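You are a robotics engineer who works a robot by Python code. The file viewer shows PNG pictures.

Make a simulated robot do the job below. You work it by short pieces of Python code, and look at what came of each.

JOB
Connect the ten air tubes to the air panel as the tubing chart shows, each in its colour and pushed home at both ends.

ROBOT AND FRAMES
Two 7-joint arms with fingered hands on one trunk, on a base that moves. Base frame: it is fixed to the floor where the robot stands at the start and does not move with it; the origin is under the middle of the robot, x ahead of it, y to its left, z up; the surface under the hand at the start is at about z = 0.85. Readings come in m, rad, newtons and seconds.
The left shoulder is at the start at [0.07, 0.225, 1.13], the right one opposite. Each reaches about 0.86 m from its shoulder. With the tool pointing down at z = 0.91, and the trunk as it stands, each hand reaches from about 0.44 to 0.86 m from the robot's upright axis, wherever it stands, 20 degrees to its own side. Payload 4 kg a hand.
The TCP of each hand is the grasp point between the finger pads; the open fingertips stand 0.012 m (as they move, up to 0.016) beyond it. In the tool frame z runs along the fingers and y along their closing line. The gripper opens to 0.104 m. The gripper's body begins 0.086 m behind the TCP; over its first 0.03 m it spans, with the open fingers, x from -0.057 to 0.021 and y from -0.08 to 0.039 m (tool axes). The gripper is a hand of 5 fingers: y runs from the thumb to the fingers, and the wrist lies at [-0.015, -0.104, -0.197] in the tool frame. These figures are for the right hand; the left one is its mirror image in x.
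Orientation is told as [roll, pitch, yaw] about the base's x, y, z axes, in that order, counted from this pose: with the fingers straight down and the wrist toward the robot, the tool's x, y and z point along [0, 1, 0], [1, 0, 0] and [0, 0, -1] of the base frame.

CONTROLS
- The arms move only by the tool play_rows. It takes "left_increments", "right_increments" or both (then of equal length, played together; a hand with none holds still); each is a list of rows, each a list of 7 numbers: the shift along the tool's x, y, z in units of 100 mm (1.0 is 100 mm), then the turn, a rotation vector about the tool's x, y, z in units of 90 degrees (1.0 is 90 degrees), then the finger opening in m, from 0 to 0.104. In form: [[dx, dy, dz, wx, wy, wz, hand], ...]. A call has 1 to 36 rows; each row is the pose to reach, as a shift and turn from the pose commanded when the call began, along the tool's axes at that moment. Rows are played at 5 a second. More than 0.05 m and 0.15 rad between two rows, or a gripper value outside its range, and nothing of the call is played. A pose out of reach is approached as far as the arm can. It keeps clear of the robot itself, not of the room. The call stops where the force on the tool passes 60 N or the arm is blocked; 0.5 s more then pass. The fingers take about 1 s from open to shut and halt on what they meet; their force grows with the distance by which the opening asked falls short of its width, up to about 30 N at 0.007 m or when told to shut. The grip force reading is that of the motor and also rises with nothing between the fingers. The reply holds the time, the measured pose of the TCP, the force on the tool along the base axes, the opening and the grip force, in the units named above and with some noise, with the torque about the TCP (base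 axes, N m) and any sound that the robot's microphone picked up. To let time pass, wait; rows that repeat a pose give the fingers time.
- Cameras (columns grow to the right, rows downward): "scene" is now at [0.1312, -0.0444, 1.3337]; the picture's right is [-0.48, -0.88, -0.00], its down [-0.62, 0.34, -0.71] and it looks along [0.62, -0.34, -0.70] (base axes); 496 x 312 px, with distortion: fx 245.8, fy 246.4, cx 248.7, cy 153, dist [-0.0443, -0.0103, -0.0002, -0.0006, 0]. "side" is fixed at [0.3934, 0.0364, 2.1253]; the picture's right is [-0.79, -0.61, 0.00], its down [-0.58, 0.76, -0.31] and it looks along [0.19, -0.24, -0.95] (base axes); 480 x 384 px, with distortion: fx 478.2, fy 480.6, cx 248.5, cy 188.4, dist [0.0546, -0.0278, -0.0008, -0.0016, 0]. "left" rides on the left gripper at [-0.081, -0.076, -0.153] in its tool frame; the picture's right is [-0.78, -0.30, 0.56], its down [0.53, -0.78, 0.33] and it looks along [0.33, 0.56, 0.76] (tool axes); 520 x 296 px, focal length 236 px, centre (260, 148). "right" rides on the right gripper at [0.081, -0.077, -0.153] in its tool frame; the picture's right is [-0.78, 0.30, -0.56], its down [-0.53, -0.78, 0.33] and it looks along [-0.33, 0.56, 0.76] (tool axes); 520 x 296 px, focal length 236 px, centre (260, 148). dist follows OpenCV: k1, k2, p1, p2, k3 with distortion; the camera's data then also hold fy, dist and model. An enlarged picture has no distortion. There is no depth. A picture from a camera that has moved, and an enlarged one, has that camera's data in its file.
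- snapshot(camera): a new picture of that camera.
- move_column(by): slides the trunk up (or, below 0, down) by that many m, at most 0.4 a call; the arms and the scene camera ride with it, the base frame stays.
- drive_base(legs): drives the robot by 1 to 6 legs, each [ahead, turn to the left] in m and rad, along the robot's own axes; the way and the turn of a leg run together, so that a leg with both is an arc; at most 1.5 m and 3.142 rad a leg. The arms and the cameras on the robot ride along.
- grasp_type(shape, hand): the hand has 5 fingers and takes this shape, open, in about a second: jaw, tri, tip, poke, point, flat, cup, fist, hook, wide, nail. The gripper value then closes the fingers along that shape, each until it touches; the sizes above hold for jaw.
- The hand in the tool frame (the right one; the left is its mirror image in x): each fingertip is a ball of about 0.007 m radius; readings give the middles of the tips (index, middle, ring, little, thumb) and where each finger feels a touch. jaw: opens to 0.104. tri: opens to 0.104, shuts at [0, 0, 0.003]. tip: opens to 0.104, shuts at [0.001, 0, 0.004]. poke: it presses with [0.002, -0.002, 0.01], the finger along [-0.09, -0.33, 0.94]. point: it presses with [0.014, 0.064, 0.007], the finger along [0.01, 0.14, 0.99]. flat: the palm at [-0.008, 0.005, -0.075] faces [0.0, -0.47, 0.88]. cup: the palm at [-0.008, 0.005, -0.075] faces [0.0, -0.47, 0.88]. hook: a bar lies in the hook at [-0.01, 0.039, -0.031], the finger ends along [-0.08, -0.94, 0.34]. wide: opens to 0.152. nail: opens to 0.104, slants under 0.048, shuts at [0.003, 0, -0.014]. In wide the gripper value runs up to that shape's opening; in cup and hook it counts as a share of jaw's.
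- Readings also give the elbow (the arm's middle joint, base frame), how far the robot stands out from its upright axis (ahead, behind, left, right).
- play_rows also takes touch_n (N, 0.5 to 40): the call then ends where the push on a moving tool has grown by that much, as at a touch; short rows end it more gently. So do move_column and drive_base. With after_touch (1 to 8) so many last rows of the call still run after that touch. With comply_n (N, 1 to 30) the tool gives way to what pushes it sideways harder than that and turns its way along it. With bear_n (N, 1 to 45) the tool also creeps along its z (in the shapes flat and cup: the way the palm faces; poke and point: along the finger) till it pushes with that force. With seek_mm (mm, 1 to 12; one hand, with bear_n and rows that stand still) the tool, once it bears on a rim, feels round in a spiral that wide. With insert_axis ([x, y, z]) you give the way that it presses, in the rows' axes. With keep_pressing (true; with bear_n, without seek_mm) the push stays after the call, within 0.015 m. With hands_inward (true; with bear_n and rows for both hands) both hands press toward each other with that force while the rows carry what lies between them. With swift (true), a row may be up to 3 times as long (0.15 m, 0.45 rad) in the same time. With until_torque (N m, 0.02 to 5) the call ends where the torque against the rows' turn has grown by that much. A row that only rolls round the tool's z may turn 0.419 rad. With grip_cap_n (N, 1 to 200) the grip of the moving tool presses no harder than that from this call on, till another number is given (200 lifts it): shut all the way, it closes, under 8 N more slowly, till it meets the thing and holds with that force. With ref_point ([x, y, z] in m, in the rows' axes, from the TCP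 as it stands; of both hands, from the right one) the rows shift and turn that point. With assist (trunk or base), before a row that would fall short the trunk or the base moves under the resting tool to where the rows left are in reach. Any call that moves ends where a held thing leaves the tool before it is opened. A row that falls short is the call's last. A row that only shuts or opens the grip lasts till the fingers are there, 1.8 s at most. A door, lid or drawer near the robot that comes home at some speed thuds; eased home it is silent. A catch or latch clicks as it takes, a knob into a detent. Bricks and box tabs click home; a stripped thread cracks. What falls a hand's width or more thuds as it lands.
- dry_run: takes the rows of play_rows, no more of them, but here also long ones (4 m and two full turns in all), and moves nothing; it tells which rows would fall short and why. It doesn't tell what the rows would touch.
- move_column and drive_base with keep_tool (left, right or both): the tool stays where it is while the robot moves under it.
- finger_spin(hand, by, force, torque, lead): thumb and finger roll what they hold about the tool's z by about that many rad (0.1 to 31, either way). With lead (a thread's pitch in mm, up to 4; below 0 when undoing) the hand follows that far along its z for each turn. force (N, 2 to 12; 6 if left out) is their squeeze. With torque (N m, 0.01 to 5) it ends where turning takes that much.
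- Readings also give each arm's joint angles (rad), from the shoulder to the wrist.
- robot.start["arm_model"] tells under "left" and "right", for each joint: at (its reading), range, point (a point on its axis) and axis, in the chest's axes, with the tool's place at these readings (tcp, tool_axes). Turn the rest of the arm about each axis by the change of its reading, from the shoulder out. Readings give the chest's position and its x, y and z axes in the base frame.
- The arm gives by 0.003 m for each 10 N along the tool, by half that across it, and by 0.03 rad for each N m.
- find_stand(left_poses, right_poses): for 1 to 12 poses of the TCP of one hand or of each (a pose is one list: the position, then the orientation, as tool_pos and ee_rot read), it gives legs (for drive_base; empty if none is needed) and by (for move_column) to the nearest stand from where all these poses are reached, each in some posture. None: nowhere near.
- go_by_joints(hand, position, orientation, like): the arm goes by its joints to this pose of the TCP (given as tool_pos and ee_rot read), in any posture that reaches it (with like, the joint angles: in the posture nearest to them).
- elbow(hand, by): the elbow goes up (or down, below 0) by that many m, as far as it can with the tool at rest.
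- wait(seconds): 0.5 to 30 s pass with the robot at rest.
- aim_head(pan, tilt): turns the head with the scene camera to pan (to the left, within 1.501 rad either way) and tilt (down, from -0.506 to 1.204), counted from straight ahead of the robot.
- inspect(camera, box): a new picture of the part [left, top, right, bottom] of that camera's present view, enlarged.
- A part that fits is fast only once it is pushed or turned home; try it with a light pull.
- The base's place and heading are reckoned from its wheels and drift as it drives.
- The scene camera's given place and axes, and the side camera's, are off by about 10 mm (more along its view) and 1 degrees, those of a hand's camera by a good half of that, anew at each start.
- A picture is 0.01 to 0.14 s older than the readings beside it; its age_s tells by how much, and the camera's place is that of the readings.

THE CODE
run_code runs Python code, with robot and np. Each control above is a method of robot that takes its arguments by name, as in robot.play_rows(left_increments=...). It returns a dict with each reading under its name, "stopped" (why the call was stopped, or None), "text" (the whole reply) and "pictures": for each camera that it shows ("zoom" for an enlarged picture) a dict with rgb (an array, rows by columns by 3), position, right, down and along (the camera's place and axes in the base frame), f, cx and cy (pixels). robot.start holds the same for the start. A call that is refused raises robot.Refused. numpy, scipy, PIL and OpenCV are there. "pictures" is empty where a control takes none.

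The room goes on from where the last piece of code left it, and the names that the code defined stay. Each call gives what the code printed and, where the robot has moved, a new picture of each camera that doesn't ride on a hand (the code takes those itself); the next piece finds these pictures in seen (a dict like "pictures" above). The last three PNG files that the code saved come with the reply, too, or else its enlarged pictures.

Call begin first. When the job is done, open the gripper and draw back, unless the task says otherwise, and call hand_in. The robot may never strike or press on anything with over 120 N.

Request:
begin()

```text
The code runs in /workdir/runs/start0.
time: 0.0
left_tool_pos: [0.5576, -0.029, 1.3001]
left_ee_rot: [-0.001, 0.001, 0.001]
left_ft_force: [0.0, 1.0, -0.3]
left_ft_torque: [0.04, 0.03, -0.02]
left_finger_gap: 0.1034
left_grasp_force: 0.0
left_shape: jaw
left_fingertips: [[-0.0059, 0.0572, 0.0032], [0.0103, 0.0592, 0.0032], [0.0279, 0.0597, 0.0007], [0.0431, 0.0573, -0.0191], [-0.0003, -0.0592, 0.002]]
left_joint angles: [2.208, 0.038, -1.314, 0.991, -1.721, 1.78, -2.206]
left_elbow: [0.3342, 0.217, 1.3317]
right_tool_pos: [0.4321, -0.4309, 1.225]
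right_ee_rot: [-0.002, 0.002, 0.0]
right_ft_force: [-0.7, 0.6, -0.5]
right_ft_torque: [-0.01, 0.0, 0.0]
right_finger_gap: 0.1037
right_grasp_force: 0.1
right_shape: jaw
right_fingertips: [[0.0061, 0.0578, 0.0023], [-0.012, 0.0595, 0.0039], [-0.0276, 0.0597, 0.0003], [-0.0432, 0.0572, -0.0188], [0.0001, -0.0594, 0.0021]]
right_joint angles: [0.182, 2.021, 0.377, 1.719, 1.953, -1.395, 0.3]
right_elbow: [0.0575, -0.5184, 1.2829]
trunk travel left (down, up): [-0.625, 0.315]
robot x, y, heading: [-0.0007, -0.0024, -0.001]
stands out: [0.633, 0.27, 0.308, 0.593]
chest position: [0.0016, -0.0007, 1.1301]
chest axes: [[1.0, 0.0, -0.0002], [0.0, 1.0, 0.0002], [0.0002, -0.0002, 1.0]]
head pan, tilt: [-0.499, 0.78]
at 0 s; pictures: scene, side
```

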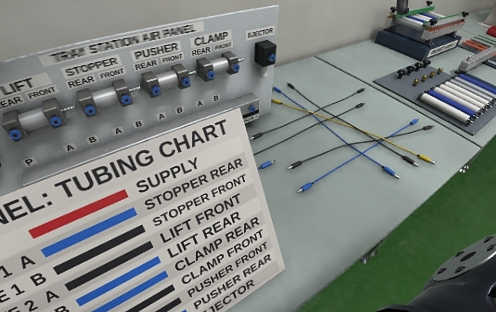

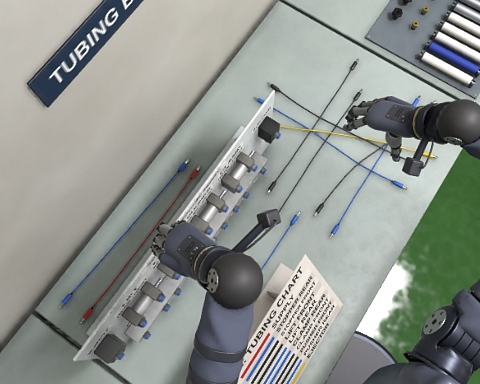

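```python
import numpy as np, cv2, json
from PIL import Image
print(robot.start.keys())
print(robot.start['text'] if 'text' in robot.start else '')
for k,v in robot.start['pictures'].items():
    print(k,{a:b for a,b in v.items() if a!='rgb'})
print(robot.start['arm_model'])
def save(img,name,scale=1):
    im=Image.fromarray(np.asarray(img).astype(np.uint8))
    if scale!=1: im=im.resize((int(im.width*scale),int(im.height*scale)),Image.LANCZOS)
    im.save(name)
r=robot.inspect(camera='side',box=[40,50,480,384])
print(r['text'])
p=r['pictures']['zoom'];print(p['rgb'].shape,{a:b for a,b in p.items() if a!='rgb'})
save(p['rgb'],'a.png')
r=robot.snapshot(camera='left');save(r['pictures']['left']['rgb'],'l.png',2)
r=robot.snapshot(camera='right');save(r['pictures']['right']['rgb'],'r.png',2)
```

```text
dict_keys(['stopped', 'text', 'time', 'left_tool_pos', 'left_ee_rot', 'left_ft_force', 'left_ft_torque', 'left_finger_gap', 'left_grasp_force', 'left_shape', 'left_fingertips', 'left_joint angles', 'left_elbow', 'right_tool_pos', 'right_ee_rot', 'right_ft_force', 'right_ft_torque', 'right_finger_gap', 'right_grasp_force', 'right_shape', 'right_fingertips', 'right_joint angles', 'right_elbow', 'trunk travel left (down, up)', 'robot x, y, heading', 'stands out', 'chest position', 'chest axes', 'head pan, tilt', 'pictures', 'arm_model'])
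time: 0.0
left_tool_pos: [0.5576, -0.029, 1.3001]
left_ee_rot: [-0.001, 0.001, 0.001]
left_ft_force: [0.0, 1.0, -0.3]
left_ft_torque: [0.04, 0.03, -0.02]
left_finger_gap: 0.1034
left_grasp_force: 0.0
left_shape: jaw
left_fingertips: [[-0.0059, 0.0572, 0.0032], [0.0103, 0.0592, 0.0032], [0.0279, 0.0597, 0.0007], [0.0431, 0.0573, -0.0191], [-0.0003, -0.0592, 0.002]]
left_joint angles: [2.208, 0.038, -1.314, 0.991, -1.721, 1.78, -2.206]
left_elbow: [0.3342, 0.217, 1.3317]
right_tool_pos: [0.4321, -0.4309, 1.225]
right_ee_rot: [-0.002, 0.002, 0.0]
right_ft_force: [-0.7, 0.6, -0.5]
right_ft_torque: [-0.01, 0.0, 0.0]
right_finger_gap: 0.1037
right_grasp_force: 0.1
right_shape: jaw
right_fingertips: [[0.0061, 0.0578, 0.0023], [-0.012, 0.0595, 0.0039], [-0.0276, 0.0597, 0.0003], [-0.0432, 0.0572, -0.0188], [0.0001, -0.0594, 0.0021]]
right_joint angles: [0.182, 2.021, 0.377, 1.719, 1.953, -1.395, 0.3]
right_elbow: [0.0575, -0.5184, 1.2829]
trunk travel left (down, up): [-0.625, 0.315]
robot x, y, heading: [-0.0007, -0.0024, -0.001]
stands out: [0.633, 0.27, 0.308, 0.593]
chest position: [0.0016, -0.0007, 1.1301]
chest axes: [[1.0, 0.0, -0.0002], [0.0, 1.0, 0.0002], [0.0002, -0.0002, 1.0]]
head pan, tilt: [-0.499, 0.78]
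scene {'position': array([ 0.1312, -0.0444,  1.3337]), 'right': array([-4.784e-01, -8.782e-01, -1.000e-04]), 'down': array([-0.6177,  0.3366, -0.7108]), 'along': array([ 0.6242, -0.34  , -0.7034]), 'f': 245.8, 'cx': 248.7, 'cy': 153.0, 'fy': 246.4, 'dist': array([-0.0443, -0.0103, -0.0002, -0.0006,  0.    ]), 'model': 'radial', 'age_s': 0.085}
right {'position': array([ 0.357 , -0.3505,  1.3777]), 'right': array([ 0.2956, -0.7758,  0.5574]), 'down': array([-0.7763, -0.5352, -0.3332]), 'along': array([ 0.5568, -0.3342, -0.7605]), 'f': 235.6, 'cx': 260.0, 'cy': 148.0, 'age_s': 0.103}
left {'position': array([ 0.4815, -0.1101,  1.4517]), 'right': array([-0.2971, -0.7757, -0.5569]), 'down': array([-0.7767,  0.5355, -0.3316]), 'along': array([ 0.5555,  0.3341, -0.7615]), 'f': 235.6, 'cx': 260.0, 'cy': 148.0, 'age_s': 0.102}
side {'position': array([0.3934, 0.0364, 2.1253]), 'right': array([-0.7936, -0.6084,  0.    ]), 'down': array([-0.5789,  0.7552, -0.3074]), 'along': array([ 0.187 , -0.244 , -0.9516]), 'f': 478.2, 'cx': 248.5, 'cy': 188.4, 'fy': 480.6, 'dist': array([ 0.0546, -0.0278, -0.0008, -0.0016,  0.    ]), 'model': 'radial', 'age_s': 0.119}
{'left': {'at': [2.20714, 0.0391, -1.31336, 0.99205, -1.72177, 1.78006, -2.2054], 'range': [[-1.15192, 2.96706], [-0.40143, 2.56563], [-2.56563, 2.56563], [0.03491, 2.51327], [-2.86234, 2.86234], [-2.00713, 2.00713], [-3.00197, 3.00197]], 'point': [[0.0698, 0.1552, 0.0], [0.0698, 0.2252, 0.0], [0.1494, 0.2291, 0.0588], [0.3326, 0.2188, 0.2006], [0.3809, 0.1519, 0.2591], [0.4522, -0.0141, 0.3677], [0.4853, -0.0141, 0.3238]], 'axis': [[0.0, -1.0, 0.0002], [-0.5943, 0.0002, 0.8042], [-0.8036, -0.0392, -0.5939], [0.5828, -0.2545, -0.7718], [-0.3383, 0.7875, -0.5152], [0.6429, 0.5932, 0.4846], [-0.6019, 0.0, 0.7985]], 'slides': [False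, False, False, False, False, False, False], 'tcp': [0.5567, -0.0291, 0.1705], 'tool_axes': [[-0.0002, 1.0, -0.0002], [1.0, 0.0002, 0.0002], [0.0002, -0.0002, -1.0]]}, 'right': {'at': [0.18221, 2.02039, 0.37682, 1.71828, 1.95267, -1.39417, 0.2995], 'range': [[-1.15192, 2.96706], [-0.40143, 2.56563], [-2.56563, 2.56563], [0.03491, 2.51327], [-2.86234, 2.86234], [-2.00713, 2.00713], [-3.00197, 3.00197]], 'point': [[0.0698, -0.1548, 0.0001], [0.0698, -0.2248, 0.0001], [0.062, -0.3139, 0.0425], [0.0609, -0.5187, 0.1511], [0.1468, -0.5073, 0.2033], [0.3274, -0.446, 0.2932], [0.3605, -0.446, 0.2493]], 'axis': [[0.0, -1.0, 0.0002], [-0.9834, 0.0, -0.1813], [-0.0788, -0.9005, 0.4276], [-0.5137, 0.4043, 0.7568], [0.8567, 0.2906, 0.4262], [0.2356, -0.9554, 0.1779], [0.6022, -0.0001, -0.7983]], 'slides': [False, False, False, False, False, False, False], 'tcp': [0.432, -0.431, 0.096], 'tool_axes': [[-0.0001, 1.0, -0.0003], [1.0, 0.0001, 0.0005], [0.0005, -0.0003, -1.0]]}}
1.10 times; it has an f, cx and cy of its own
(384, 480, 3) {'position': array([0.3934, 0.0364, 2.1253]), 'right': array([-0.7936, -0.6084,  0.    ]), 'down': array([-0.5789,  0.7552, -0.3074]), 'along': array([ 0.187 , -0.244 , -0.9516]), 'f': 526.8, 'cx': 227.1, 'cy': 167.8, 'age_s': 0.119}
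at 0 s; pictures: a.png, l.png, r.png
```

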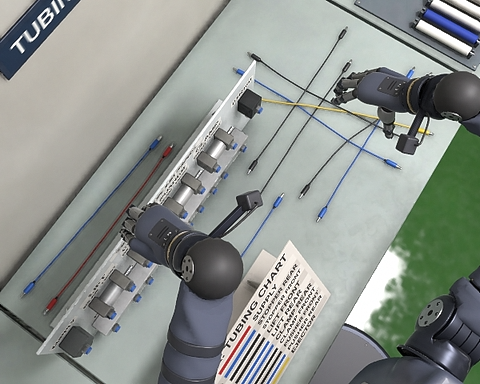

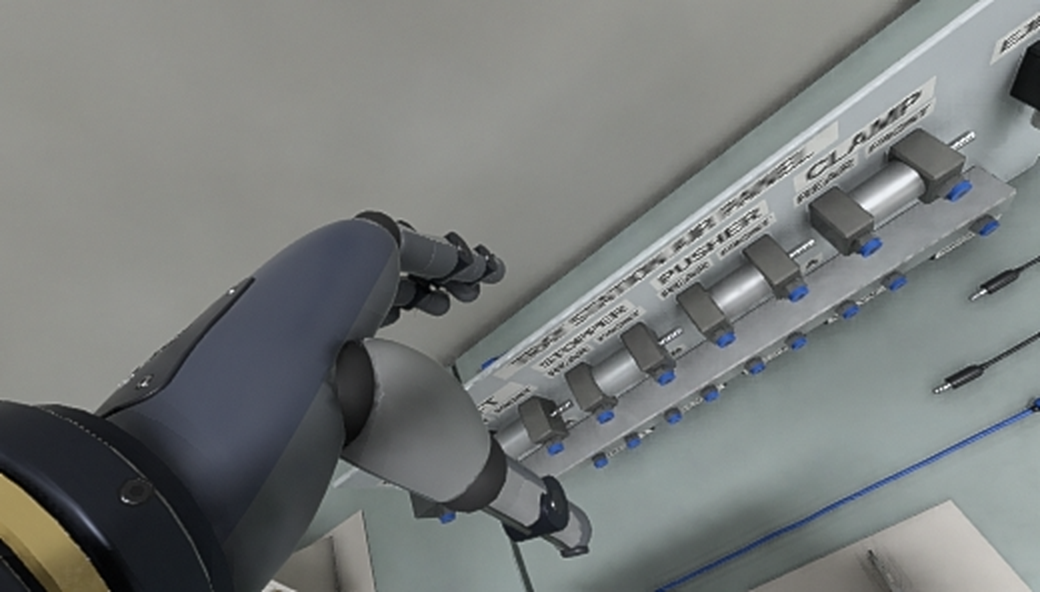

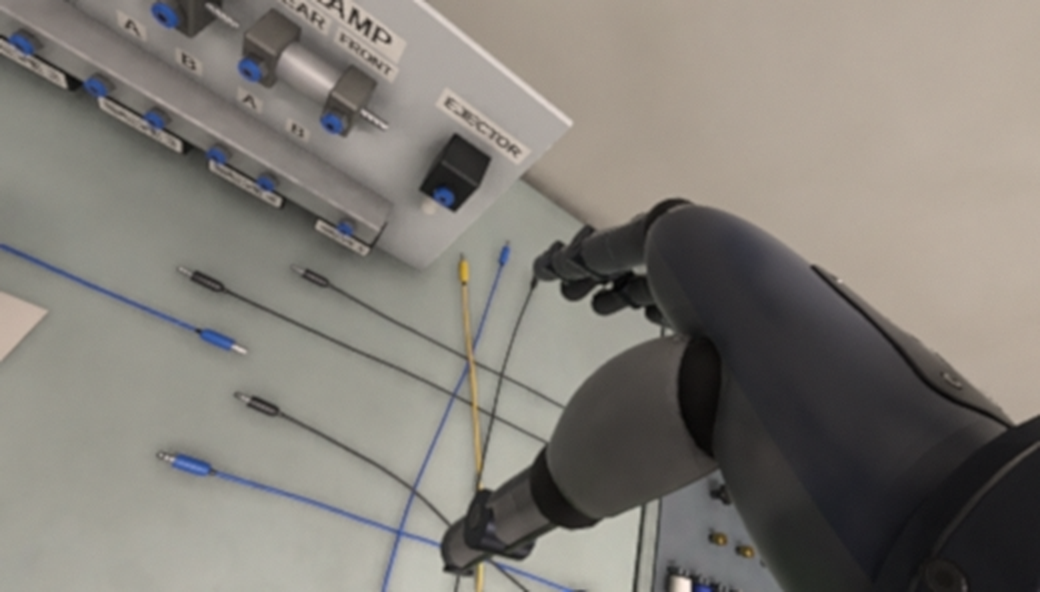

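```python
import time
def cam(p): return {a:b for a,b in p.items() if a!='rgb'}
r=robot.aim_head(pan=0.15,tilt=0.9)
print(r['text']); print(r['pictures'].keys())
r=robot.snapshot(camera='scene');S1=r['pictures']['scene'];save(S1['rgb'],'a.png',2);print(cam(S1))
r=robot.aim_head(pan=0.1,tilt=0.5)
r=robot.snapshot(camera='scene');S2=r['pictures']['scene'];save(S2['rgb'],'b.png',2);print(cam(S2))
```

```text
time: 1.4
left_tool_pos: [0.5576, -0.029, 1.3001]
left_ee_rot: [-0.001, 0.001, 0.001]
left_ft_force: [0.0, 0.5, 0.8]
left_ft_torque: [0.01, -0.03, 0.02]
left_finger_gap: 0.1034
left_grasp_force: 0.1
left_shape: jaw
left_fingertips: [[-0.0059, 0.0572, 0.0032], [0.0103, 0.0592, 0.0032], [0.0279, 0.0597, 0.0007], [0.0431, 0.0573, -0.0191], [-0.0003, -0.0592, 0.002]]
left_joint angles: [2.208, 0.038, -1.314, 0.991, -1.721, 1.78, -2.206]
left_elbow: [0.3342, 0.217, 1.3317]
right_tool_pos: [0.432, -0.4309, 1.225]
right_ee_rot: [-0.002, 0.002, 0.0]
right_ft_force: [0.2, 0.2, -0.7]
right_ft_torque: [0.0, 0.01, -0.01]
right_finger_gap: 0.1037
right_grasp_force: 0.0
right_shape: jaw
right_fingertips: [[0.0061, 0.0578, 0.0023], [-0.012, 0.0595, 0.0039], [-0.0276, 0.0597, 0.0003], [-0.0432, 0.0572, -0.0188], [0.0001, -0.0594, 0.0021]]
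right_joint angles: [0.182, 2.021, 0.377, 1.719, 1.953, -1.395, 0.3]
right_elbow: [0.0575, -0.5184, 1.2829]
trunk travel left (down, up): [-0.625, 0.315]
robot x, y, heading: [-0.0007, -0.0024, -0.001]
stands out: [0.633, 0.27, 0.308, 0.593]
chest position: [0.0016, -0.0007, 1.1301]
chest axes: [[1.0, 0.0, -0.0001], [0.0, 1.0, 0.0002], [0.0001, -0.0002, 1.0]]
head pan, tilt: [0.15, 0.901]
dict_keys([])
{'position': array([0.134 , 0.0124, 1.323 ]), 'right': array([ 1.495e-01, -9.888e-01, -2.000e-04]), 'down': array([-0.7754, -0.1171, -0.6205]), 'along': array([ 0.6135,  0.0929, -0.7842]), 'f': 245.8, 'cx': 248.7, 'cy': 153.0, 'fy': 246.4, 'dist': array([-0.0443, -0.0103, -0.0002, -0.0006,  0.    ]), 'model': 'radial', 'age_s': 0.118}
{'position': array([0.1539, 0.0099, 1.3615]), 'right': array([ 9.790e-02, -9.952e-01, -2.000e-04]), 'down': array([-0.4767, -0.0467, -0.8778]), 'along': array([ 0.8736,  0.086 , -0.479 ]), 'f': 245.8, 'cx': 248.7, 'cy': 153.0, 'fy': 246.4, 'dist': array([-0.0443, -0.0103, -0.0002, -0.0006,  0.    ]), 'model': 'radial', 'age_s': 0.09}
at 3 s; pictures: scene, side, a.png, b.png
```

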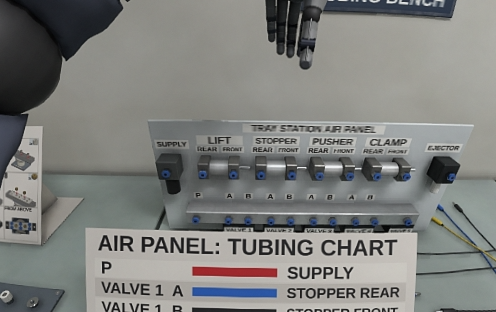

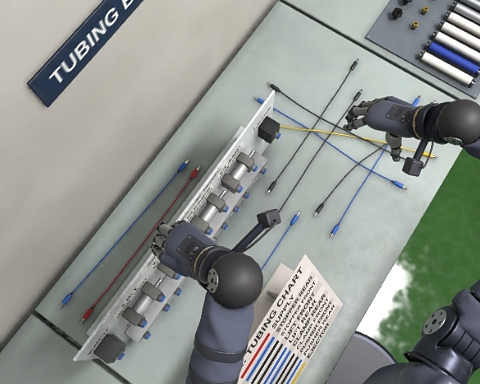

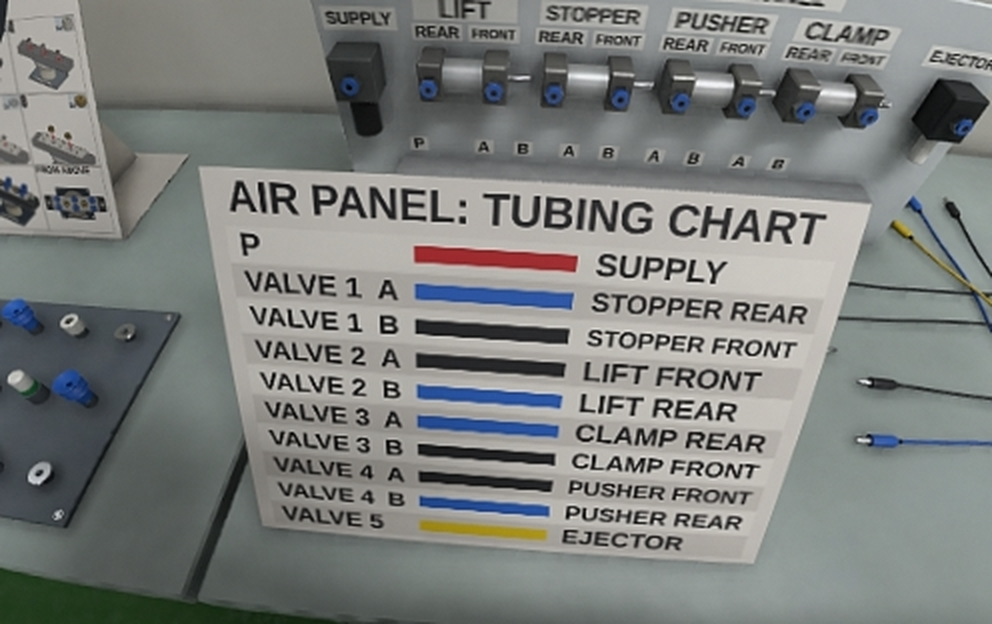

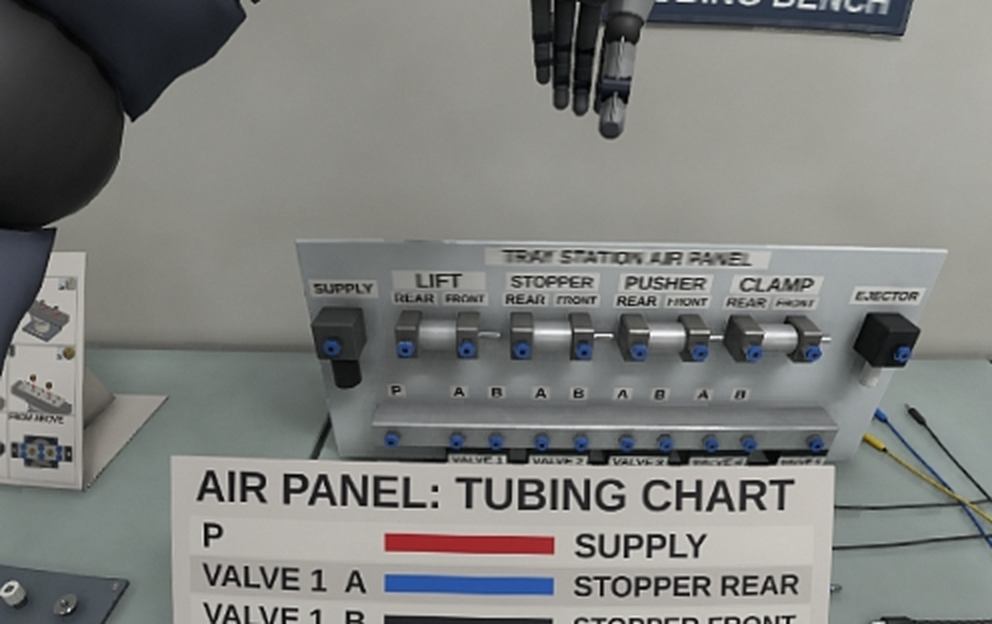

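```python
def zoom(c,box,name=None,scale=2):
    r=robot.inspect(camera=c,box=list(box));p=r['pictures']['zoom']
    if name: save(p['rgb'],name,scale)
    return p
Z1=zoom('scene',[140,110,310,240],'a.png')
Z2=zoom('scene',[305,110,480,240],'b.png')
Z3=zoom('side',[245,45,445,245],'c.png')
for z in (Z1,Z2,Z3): print(cam(z),z['rgb'].shape)
```

```text
{'position': array([0.1539, 0.0099, 1.3615]), 'right': array([ 9.790e-02, -9.952e-01, -2.000e-04]), 'down': array([-0.4767, -0.0467, -0.8778]), 'along': array([ 0.8736,  0.086 , -0.479 ]), 'f': 582.7, 'cx': 305.3, 'cy': 102.6, 'age_s': 0.09} (312, 496, 3)
{'position': array([0.1539, 0.0099, 1.3615]), 'right': array([ 9.790e-02, -9.952e-01, -2.000e-04]), 'down': array([-0.4767, -0.0467, -0.8778]), 'along': array([ 0.8736,  0.086 , -0.479 ]), 'f': 552.8, 'cx': -94.5, 'cy': 102.1, 'age_s': 0.09} (312, 496, 3)
{'position': array([0.3934, 0.0364, 2.1253]), 'right': array([-0.7936, -0.6084,  0.    ]), 'down': array([-0.5789,  0.7552, -0.3074]), 'along': array([ 0.187 , -0.244 , -0.9516]), 'f': 926.1, 'cx': 54.3, 'cy': 274.9, 'age_s': 0.09} (384, 480, 3)
at 3 s; pictures: a.png, b.png, c.png
```

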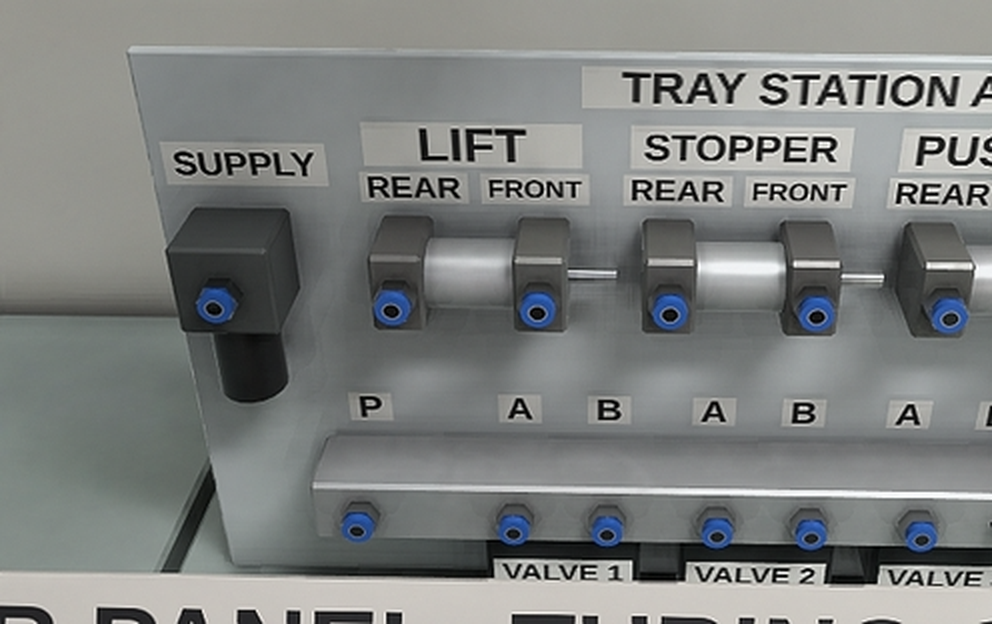

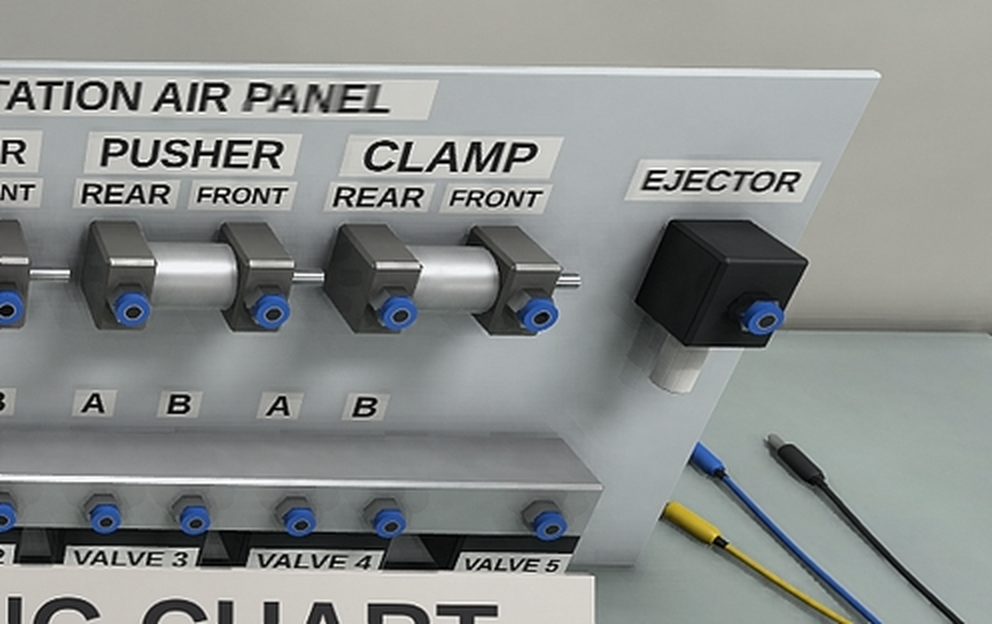

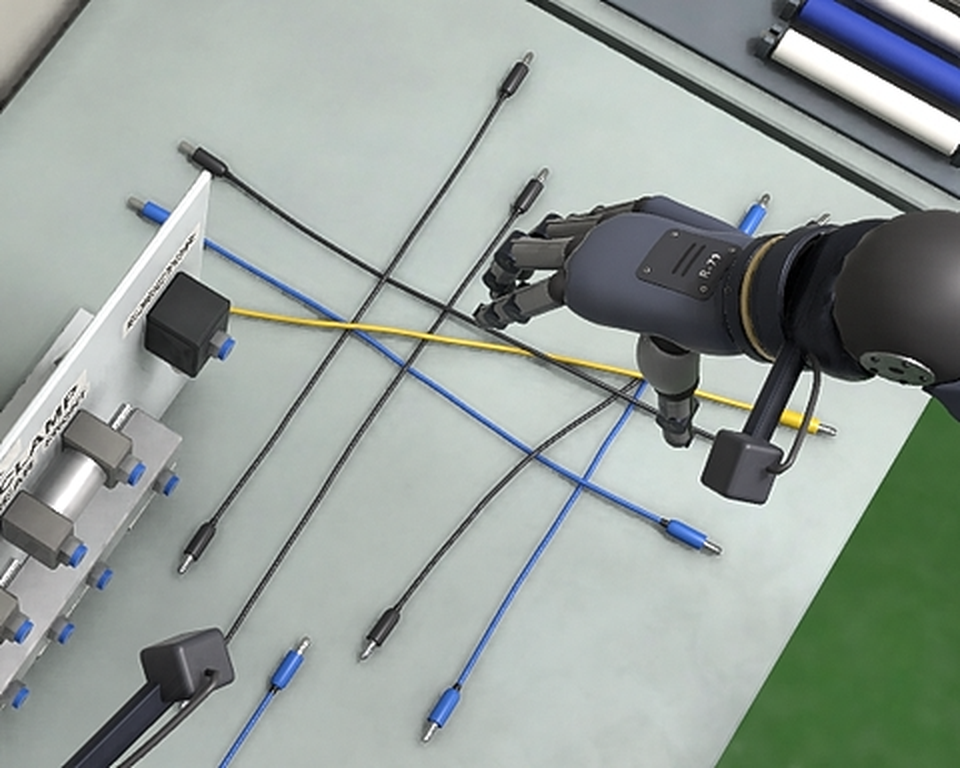

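```python
lib = r'''
import numpy as np, cv2, pickle
from PIL import Image
from scipy.spatial.transform import Rotation as Rot, Slerp
np.set_printoptions(precision=4,suppress=True,linewidth=160)
R0=np.array([[0,1,0],[1,0,0],[0,0,-1.]]).T
def e2R(e): return Rot.from_euler('xyz',e).as_matrix()@R0
def R2e(R): return Rot.from_matrix(R@R0.T).as_euler('xyz')
def unit(v): v=np.asarray(v,float); return v/np.linalg.norm(v)
def camR(p):
    M=np.array([p['right'],p['down'],p['along']],float).T
    u,s,vt=np.linalg.svd(M); return u@vt
def ray(p,u,v):
    fy=p.get('fy',p['f'])
    if 'dist' in p and p['dist'] is not None:
        K=np.array([[p['f'],0,p['cx']],[0,fy,p['cy']],[0,0,1.]])
        x,y=cv2.undistortPoints(np.array([[[u,v]]],float),K,np.array(p['dist'],float))[0,0]
    else: x,y=(u-p['cx'])/p['f'],(v-p['cy'])/fy
    return np.array(p['position'],float),unit(camR(p)@[x,y,1])
def proj(p,X):
    X=np.atleast_2d(np.asarray(X,float)); c=(X-p['position'])@camR(p)
    x,y=c[:,0]/c[:,2],c[:,1]/c[:,2]
    if 'dist' in p and p['dist'] is not None:
        k1,k2,p1,p2,k3=p['dist']; r2=x*x+y*y; g=1+k1*r2+k2*r2**2+k3*r2**3
        x,y=x*g+2*p1*x*y+p2*(r2+2*x*x),y*g+p1*(r2+2*y*y)+2*p2*x*y
    o=np.c_[p['f']*x+p['cx'],p.get('fy',p['f'])*y+p['cy']]
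    return o[0] if len(o)==1 else o
def onz(p,u,v,z):
    o,d=ray(p,u,v); return o+d*(z-o[2])/d[2]
def tri(rays):
    A=np.zeros((3,3));b=np.zeros(3)
    for o,d in rays:
        M=np.eye(3)-np.outer(d,d);A+=M;b+=M@o
    X=np.linalg.solve(A,b)
    return X,[round(float(np.linalg.norm(np.cross(X-o,d))),4) for o,d in rays]
'''
open('lib.py','w').write(lib); exec(lib)
SD=seen['side']
def T(*a): 
    X,e=tri([ray(p,u,v) for p,u,v in a]); return X,e
print('ejector port',T((Z2,765/2,319/2),(Z3,229/2,349/2)))
print('clamp front',T((Z2,539/2,317/2),(Z3,138/2,474/2)))
print('clamp rear',T((Z2,399/2,315/2),(Z3,79/2,555/2)))
print('V5',T((Z2,548/2,526/2),(Z3,172/2,486/2)))
print('V4B',T((Z2,389/2,524/2),(Z3,105/2,579/2)))
print('panel TR',T((Z2,880/2,73/2),(Z3,206/2,173/2)))
print('panel TL',T((Z1,128/2,50/2),(SD,76,360)))
print('chart TR',T((S2,834/2,466/2),(SD,305,255)), T((S1,869/2,205/2),(SD,305,255)))
print('chart BR',T((S1,754/2,562/2),(SD,334,314)), onz(S1,754/2,562/2,.85), onz(SD,334,314,.85))
print('chart BL',onz(S1,263/2,526/2,.85))
print('chart TL',onz(S1,200/2,167/2,1.05))
print('black tip',T((Z2,770/2,437/2),(Z3,181/2,146/2)))
for n,(u,v) in dict(b1=(186,161),b2=(63,305),r1=(198,167),r2=(82,322)).items(): print(n,onz(SD,u,v,.855))
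print('table edge',onz(SD,478,150,.85),onz(SD,385,290,.85),' back',onz(SD,280,2,.85),onz(SD,36,312,.85))
```

```text
ejector port (array([ 0.6201, -0.386 ,  1.0692]), [0.0024, 0.0024])
clamp front (array([ 0.6161, -0.2862,  1.0662]), [0.0018, 0.0018])
clamp rear (array([ 0.6135, -0.2233,  1.0647]), [0.0012, 0.0012])
V5 (array([ 0.6205, -0.3332,  0.9334]), [0.0013, 0.0013])
V4B (array([ 0.6174, -0.2529,  0.9299]), [0.0008, 0.0008])
panel TR (array([ 0.6739, -0.4276,  1.1713]), [0.0034, 0.0034])
panel TL (array([0.6266, 0.2621, 1.1719]), [0.012, 0.012])
chart TR (array([ 0.4033, -0.1837,  1.1172]), [0.0067, 0.0067]) (array([ 0.4042, -0.18  ,  1.1268]), [0.0048, 0.0048])
chart BR (array([ 0.2542, -0.1659,  0.8892]), [0.0202, 0.0202]) [ 0.2521 -0.2003  0.85  ] [ 0.2634 -0.1562  0.85  ]
chart BL [0.2168 0.2433 0.85  ]
chart TL [0.4699 0.3453 1.05  ]
black tip (array([ 0.7958, -0.5794,  0.8647]), [0.0004, 0.0004])
b1 [ 0.8333 -0.2459  0.855 ]
b2 [0.8298 0.2478 0.855 ]
r1 [ 0.7949 -0.2526  0.855 ]
r2 [0.7623 0.249  0.855 ]
table edge [ 0.1943 -0.7791  0.85  ] [ 0.1922 -0.2873  0.85  ]  back [ 0.9407 -0.8426  0.85  ] [0.8736 0.302  0.85  ]
at 3 s; pictures: none, as the robot has not moved
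```

```python
lib2 = r'''
ST={'last':robot.start}
GRIP={'left':0.104,'right':0.104}
def upd(r):
    if 'right_tool_pos' in r and r['right_tool_pos'] is not None: ST['last']=r
    return r
def pose(h,r=None):
    r=r or ST['last']; return np.array(r[h+'_tool_pos'],float),e2R(r[h+'_ee_rot'])
def brief(h,r=None):
    r=r or ST['last']
    s=f"t={r['time']:.1f} {h} p={np.array(r[h+'_tool_pos'])} e={np.array(r[h+'_ee_rot'])} F={np.array(r[h+'_ft_force'])} gap={r[h+'_finger_gap']} gf={r[h+'_grasp_force']} stop={r['stopped']}"
    known=('time','left_','right_','trunk travel','robot x','stands out','chest','head pan')
    ex=[l for l in r['text'].split('\n') if l and (not l.startswith(known) or (l.startswith(h) and 'touch' in l))]
    print(s,*ex,sep='\n   ')
def mkrows(p0,Rs,way,g0,step=0.03,rstep=0.12):
    rows=[];pp,RR,gg=p0,Rs,g0
    for w in way:
        p,R=w[0],w[1]; g=w[2] if len(w)>2 and w[2] is not None else gg
        p=pp if p is None else np.asarray(p,float); R=RR if R is None else R
        rv=Rot.from_matrix(RR.T@R).as_rotvec()
        n=max(1,int(np.ceil(max(np.linalg.norm(p-pp)/step,np.linalg.norm(rv)/rstep)-1e-9)))
        for i in range(1,n+1):
            t=i/n; rows.append((pp+(p-pp)*t,RR@Rot.from_rotvec(rv*t).as_matrix(),g))
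        pp,RR,gg=p,R,g
    return rows
def rel(p0,Rs,rows):
    return [[*map(float,Rs.T@(p-p0)*10),*map(float,Rot.from_matrix(Rs.T@R).as_rotvec()/(np.pi/2)),float(g)] for p,R,g in rows]
def path(h,way,step=0.03,rstep=0.12,hold=0,quiet=False,**kw):
    p0,Rs=pose(h); rows=mkrows(p0,Rs,way,GRIP[h],step,rstep); rows+= [rows[-1]]*hold
    while rows:
        ch,rows=rows[:24] if len(rows)>36 else rows, rows[24:] if len(rows)>36 else []
        # keep the turn of one call under 170 deg
        for i,(p,R,g) in enumerate(ch):
            if Rot.from_matrix(Rs.T@R).magnitude()>2.9: rows=ch[i:]+rows; ch=ch[:i]; break
        r=upd(robot.play_rows(**{h+'_increments':rel(p0,Rs,ch)},**kw)); GRIP[h]=ch[-1][2]
        if r['stopped']: break
        p0,Rs=ch[-1][0],ch[-1][1]
        pm,Rm=pose(h)
        if rows and (np.linalg.norm(pm-p0)>0.015 or Rot.from_matrix(Rm.T@Rs).magnitude()>0.1):
            print('!! fell short midway'); break
    if not quiet or r['stopped']: brief(h,r)
    return r
def go(h,p=None,R=None,g=None,**kw): return path(h,[(p,R,g)],**kw)
def shift(h,d,**kw): return go(h,pose(h)[0]+np.asarray(d,float),**kw)
def grip(h,g,n=1,quiet=False,**kw):
    r=upd(robot.play_rows(**{h+'_increments':[[0,0,0,0,0,0,g]]*n},**kw)); GRIP[h]=g
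    if not quiet: brief(h,r)
    return r
def dry(h,way,step=0.06,rstep=0.25):
    p0,Rs=pose(h); rows=mkrows(p0,Rs,way,GRIP[h],step,rstep)
    r=robot.dry_run(**{h+'_increments':rel(p0,Rs,rows)}); print(r['text']); return r
def snap(c,name=None,scale=2):
    p=robot.snapshot(camera=c)['pictures'][c]
    if name: save(p['rgb'],name,scale)
    return p
def shape(h,s):
    r=upd(robot.grasp_type(shape=s,hand=h)); GRIP[h]=0.104; return r
def head(pan,tilt): return upd(robot.aim_head(pan=pan,tilt=tilt))
def Rz(a): return Rot.from_euler('z',a,degrees=True).as_matrix()
def Ry(a): return Rot.from_euler('y',a,degrees=True).as_matrix()
def Rx(a): return Rot.from_euler('x',a,degrees=True).as_matrix()
'''
open('lib2.py','w').write(lib2); exec(lib2)
upd(robot.wait(seconds=0.5))
dry('left',[([0.5,0.15,1.36],None),([0.42,0.45,1.36],None)])
for s in ['tip','nail','tri']:
    r=shape('right',s); print(s,'open',r['right_fingertips'],r['right_finger_gap'])
    for g in (0.03,0.011):
        r=grip('right',g,quiet=True,n=2); print(s,g,r['right_fingertips'],r['right_finger_gap'])
    snap('right',s+'.png')
```

```text
every row is in reach
left fingertips at the last pose, as now bent (base frame): [[0.478, 0.444, 1.358], [0.479, 0.461, 1.357], [0.48, 0.478, 1.361], [0.477, 0.493, 1.38], [0.361, 0.45, 1.359]]
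tip open [[0.001, 0.0576, 0.0037], [-0.0085, -0.0034, -0.0459], [-0.0254, -0.0073, -0.0521], [-0.0359, -0.0089, -0.0559], [0.0001, -0.0594, 0.0021]] 0.103
tip 0.03 [[-0.0008, 0.0212, 0.0035], [-0.0088, -0.0044, -0.0469], [-0.0254, -0.0069, -0.0563], [-0.0366, -0.0086, -0.0616], [-0.0004, -0.0223, 0.0033]] 0.0268
tip 0.011 [[0.0009, 0.0103, 0.0027], [-0.0088, -0.0044, -0.0469], [-0.0248, -0.0067, -0.055], [-0.0369, -0.0079, -0.0626], [-0.0001, -0.0127, 0.0021]] 0.0126
nail open [[0.0004, 0.0586, 0.0027], [-0.0088, -0.0044, -0.0469], [-0.0248, -0.0067, -0.055], [-0.0369, -0.0079, -0.0626], [-0.0004, -0.0585, 0.0017]] 0.0901
nail 0.03 [[0.0022, 0.0222, -0.0123], [-0.0088, -0.0044, -0.0469], [-0.0248, -0.0067, -0.055], [-0.0365, -0.0073, -0.0618], [0.0022, -0.0236, -0.0151]] 0.0298
nail 0.011 [[0.0033, 0.0134, -0.0142], [-0.0088, -0.0044, -0.0469], [-0.0248, -0.0067, -0.055], [-0.037, -0.0088, -0.0614], [0.0028, -0.0146, -0.015]] 0.0123
tri open [[0.0084, 0.0585, 0.0027], [-0.0104, 0.0527, 0.0034], [-0.0248, -0.0067, -0.055], [-0.037, -0.0088, -0.0614], [0.0012, -0.0582, 0.002]] 0.0934
tri 0.03 [[0.0094, 0.0211, 0.0038], [-0.0091, 0.0217, 0.0043], [-0.0254, -0.0072, -0.0564], [-0.0361, -0.0089, -0.0614], [0.0001, -0.0211, 0.0013]] 0.0286
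tri 0.011 [[0.0091, 0.0118, 0.0044], [-0.0094, 0.0117, 0.0044], [-0.0255, -0.0065, -0.0551], [-0.0364, -0.0078, -0.061], [-0.0002, -0.0123, 0.0029]] 0.0091
at 16 s; pictures: scene, side, tip.png, nail.png, tri.png
```

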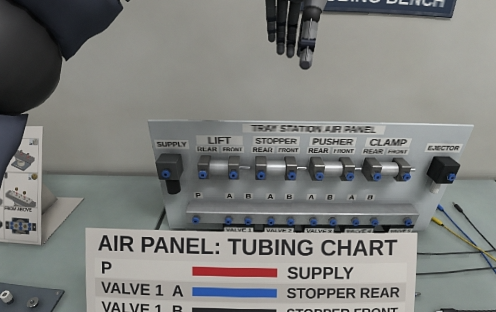

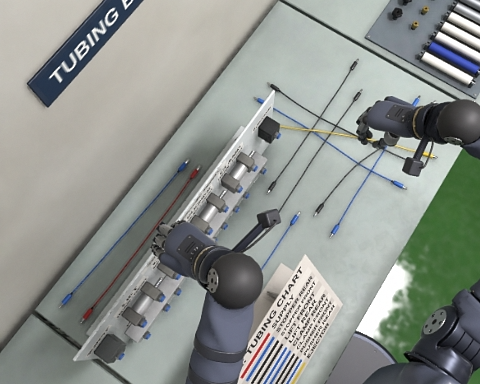

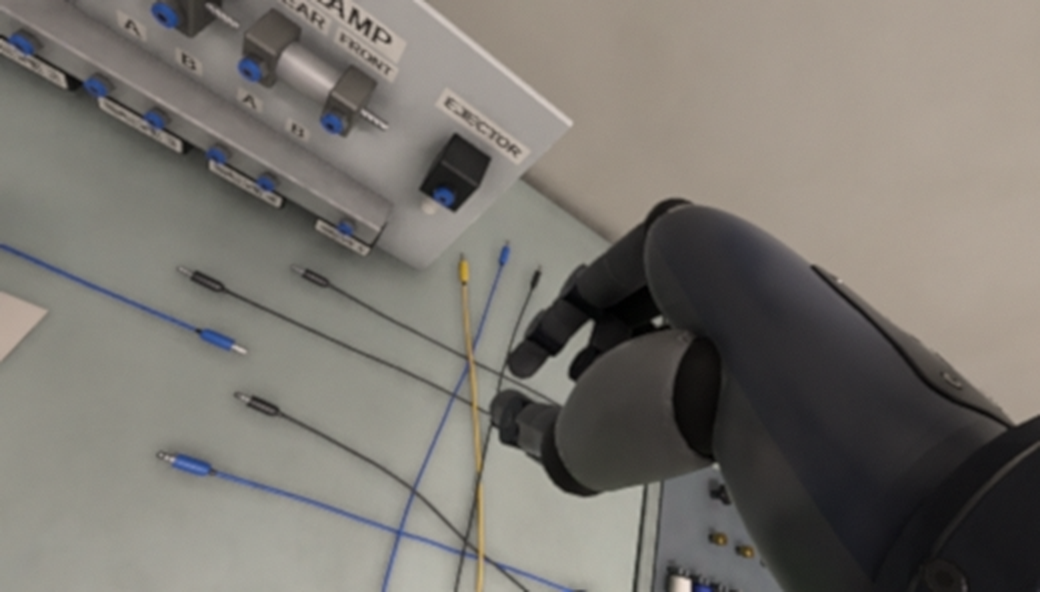

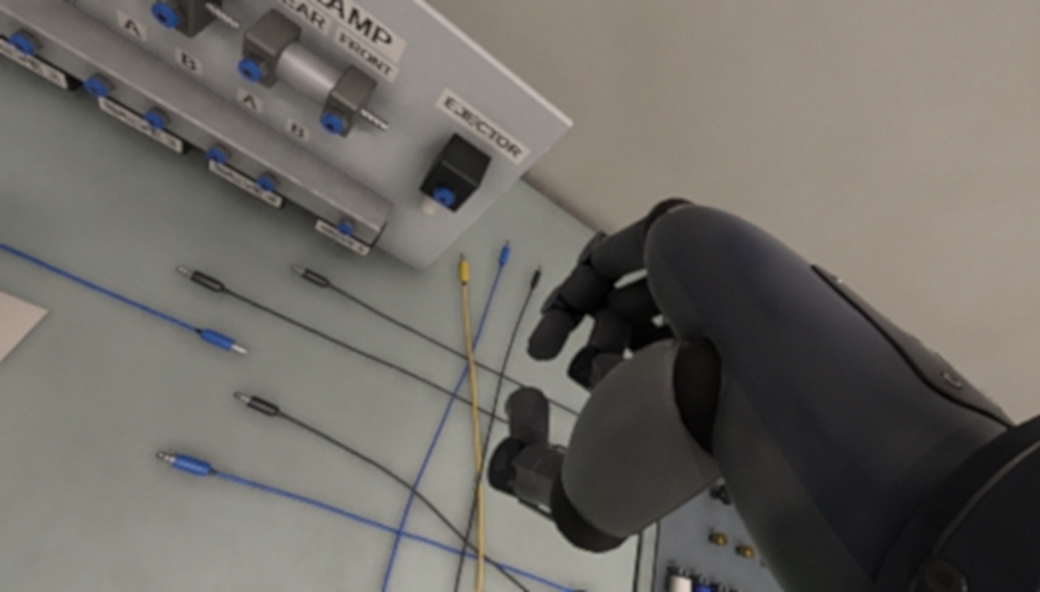

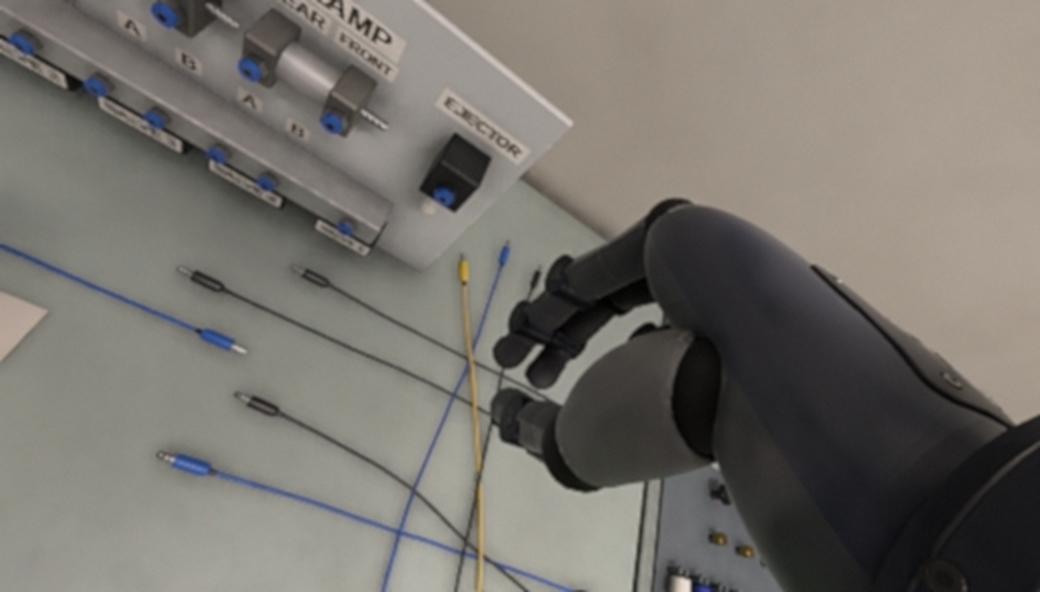

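```python
shape('right','tip'); shape('left','tip'); grip('left',0.02,quiet=True); grip('right',0.02,quiet=True)
OBS=[]
def obs(c,name=None,box=None,scale=2):
    r=robot.inspect(camera=c,box=list(box)) if box is not None else robot.snapshot(camera=c)
    p=r['pictures']['zoom' if box is not None else c]; p['cam']=c
    if c in('left','right'): p['tool']=pose(c)
    p['head']=ST['last'].get('head pan, tilt'); p['base']=ST['last'].get('robot x, y, heading')
    if name: save(p['rgb'],name,scale)
    return p
go('left',[0.52,0.10,1.36])
go('left',[0.45,0.42,1.36])
L1=obs('left','a.png')
Zs=obs('side','b.png',[20,130,320,384])
```

```text
t=23.6 left p=[0.5195 0.1015 1.3601] e=[-0.002  0.001  0.001] F=[ 0.3 -0.6  0.6] gap=0.0218 gf=0.1 stop=None
   left joints allow a turn about the tool's z of: [0.698, -1.047]
t=26.4 left p=[0.4496 0.4176 1.3608] e=[-0.001  0.001  0.001] F=[-0.4 -1.  -0.7] gap=0.0218 gf=0.0 stop=None
   left joints allow a turn about the tool's z of: [0.0, -1.396]
at 26 s; pictures: scene, side, a.png, b.png
```

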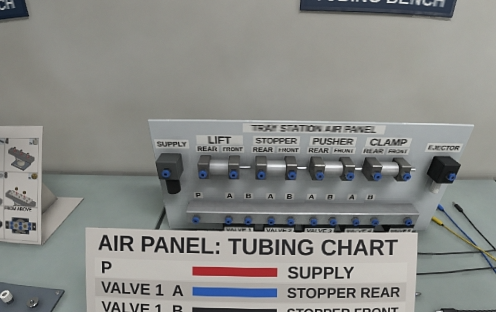

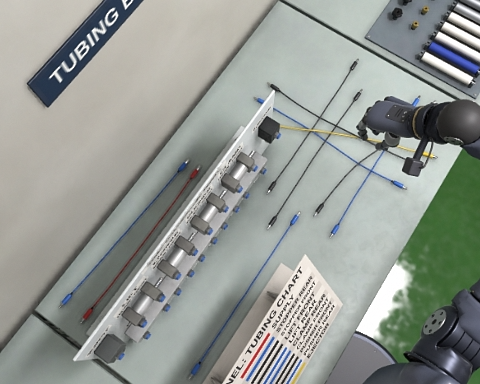

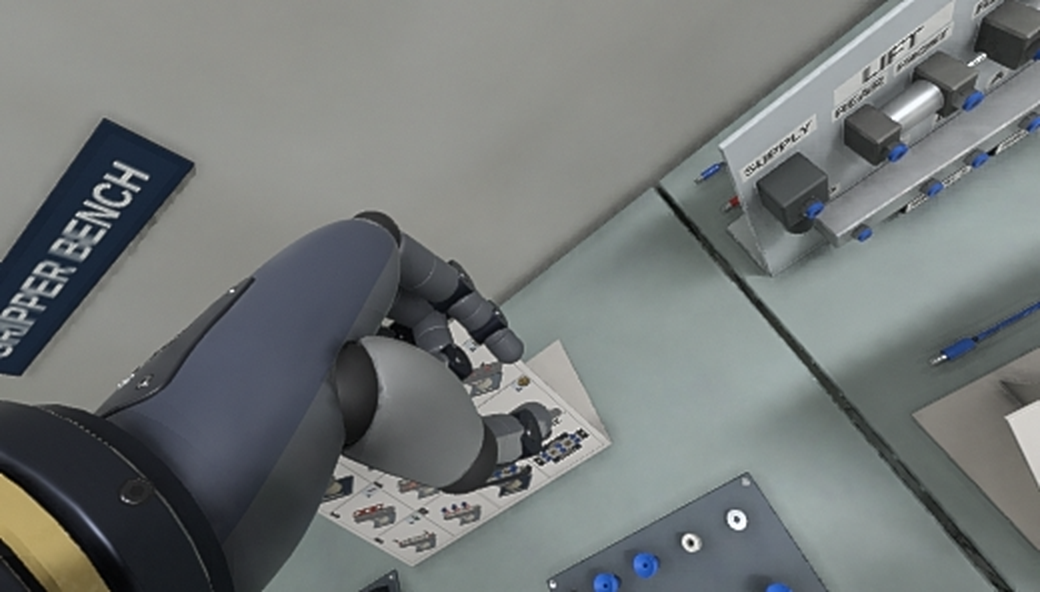

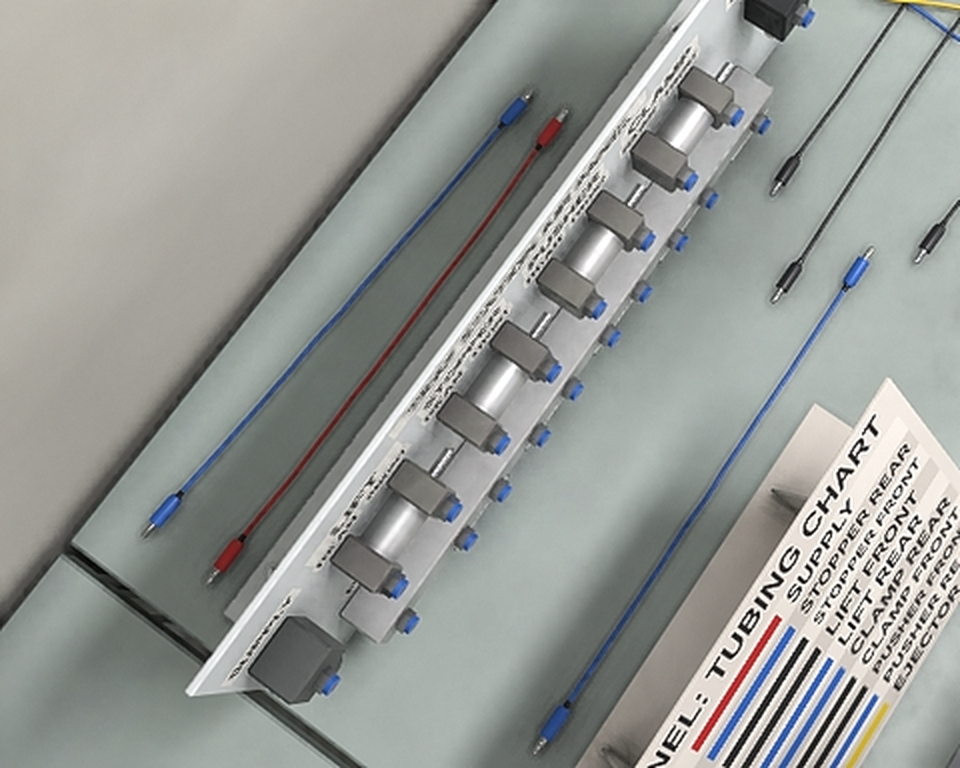

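```python
lib3 = r'''
AM=robot.start['arm_model']
def rodr(a,t):
    K=np.array([[0,-a[2],a[1]],[a[2],0,-a[0]],[-a[1],a[0],0]]); return np.eye(3)+np.sin(t)*K+(1-np.cos(t))*K@K
_AM={h:dict(at=np.array(AM[h]['at']),pt=np.array(AM[h]['point']),ax=np.array([unit(a) for a in AM[h]['axis']]),lo=np.array(AM[h]['range'])[:,0],hi=np.array(AM[h]['range'])[:,1],tcp=np.array(AM[h]['tcp']),Rt=(lambda u,s,vt:u@vt)(*np.linalg.svd(np.array(AM[h]['tool_axes']).T))) for h in('left','right')}
def chest(r=None):
    r=r or ST['last']; return np.array(r['chest position'],float),np.array(r['chest axes'],float).T
def fk(h,q,ch=None):
    m=_AM[h]; t,R=ch or chest(); P=[];A=[]
    for i in range(7):
        P.append(R@m['pt'][i]+t);A.append(R@m['ax'][i])
        Ri=rodr(m['ax'][i],q[i]-m['at'][i]); t=t+R@(m['pt'][i]-Ri@m['pt'][i]); R=R@Ri
    return R@m['tcp']+t,R@m['Rt'],np.array(P),np.array(A)
def qnow(h): return np.array(ST['last'][h+'_joint angles'],float)
def ik(h,p,R,q0,ch=None,it=60,elb=0.0,marg=0.05):
    m=_AM[h]; q=np.array(q0,float)
    for k in range(it):
        pp,RR,P,A=fk(h,q,ch); e=np.r_[p-pp,0.3*Rot.from_matrix(R@RR.T).as_rotvec()]
        if np.linalg.norm(e)<2e-4 and (elb==0 or k>it-15): break
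        J=np.vstack([np.cross(A,pp-P).T,0.3*A.T])
        Ji=J.T@np.linalg.inv(J@J.T+1e-4*np.eye(6)); dq=Ji@e
        if elb and k<it-15:
            g=np.r_[np.cross(A[:3],P[3]-P[:3])[:,2],0,0,0,0]*elb
            mid=(m['lo']+m['hi'])/2; g-=0.15*((q-mid)/((m['hi']-m['lo'])/2))**7
            dq+=(np.eye(7)-Ji@J)@g
        s=np.abs(dq).max(); dq*=min(1,0.3/max(s,1e-9))
        q=np.clip(q+dq,m['lo']+marg,m['hi']-marg)
    return q,float(np.linalg.norm(e))
def mir(h): return 1 if h=='right' else -1
def grasp_R(h,d,alpha=45,roll=0,opt='B'):
    """plug tip direction d; hand leans back by alpha; roll about d (deg, right-hand rule)"""
    d=unit(d); dn=unit(np.array([0,0,-1.])+d*d[2]); dn=rodr(d,np.radians(roll))@dn
    a=np.radians(alpha); z=dn*np.cos(a)+d*np.sin(a); f=d*np.cos(a)-dn*np.sin(a)
    x=f*mir(h)*(1 if opt=='B' else -1); return np.array([x,np.cross(z,x),z]).T
'''
open('lib3.py','w').write(lib3); exec(lib3)
for h in('left','right'):
    p,R,P,A=fk(h,qnow(h)); print(h,p-pose(h)[0],Rot.from_matrix(R@pose(h)[1].T).as_rotvec(),P[3],ST['last'][h+'_elbow']); print((P-p)@R, A[6]@R)
Za=obs('side','a.png',[305,190,365,250])
Zb=obs('right','b.png',[60,170,170,250])
Zc=obs('right','c.png',[130,40,250,130])
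for z in(Za,Zb,Zc):print(z['f'],z['cx'],z['cy'])
```

```text
left [-0.0009 -0.0004 -0.0003] [ 0.0017  0.0002 -0.0014] [0.1834 0.485  1.2977] [0.1847, 0.4867, 1.2966]
[[-0.2634 -0.3794  0.231 ]
 [-0.1934 -0.3794  0.231 ]
 [-0.1116 -0.3477  0.185 ]
 [ 0.0677 -0.2653  0.0632]
 [ 0.064  -0.2118 -0.0226]
 [ 0.015  -0.1045 -0.1972]
 [ 0.015  -0.0714 -0.1533]] [-0.     -0.6018 -0.7987]
right [-0.0013 -0.001   0.0011] [ 0.0037 -0.0015  0.0004] [ 0.0602 -0.5198  1.2807] [0.0575, -0.5184, 1.2829]
[[ 0.2764 -0.362   0.0967]
 [ 0.2064 -0.362   0.0966]
 [ 0.1173 -0.3698  0.054 ]
 [-0.0873 -0.371  -0.0549]
 [-0.076  -0.2851 -0.1072]
 [-0.015  -0.1045 -0.1972]
 [-0.015  -0.0714 -0.1533]] [0.0001 0.6018 0.7986]
3081.9 -316.9 -10.7
871.8 796.5 -81.4
774.9 490.2 355.2
at 26 s; pictures: a.png, b.png, c.png
```

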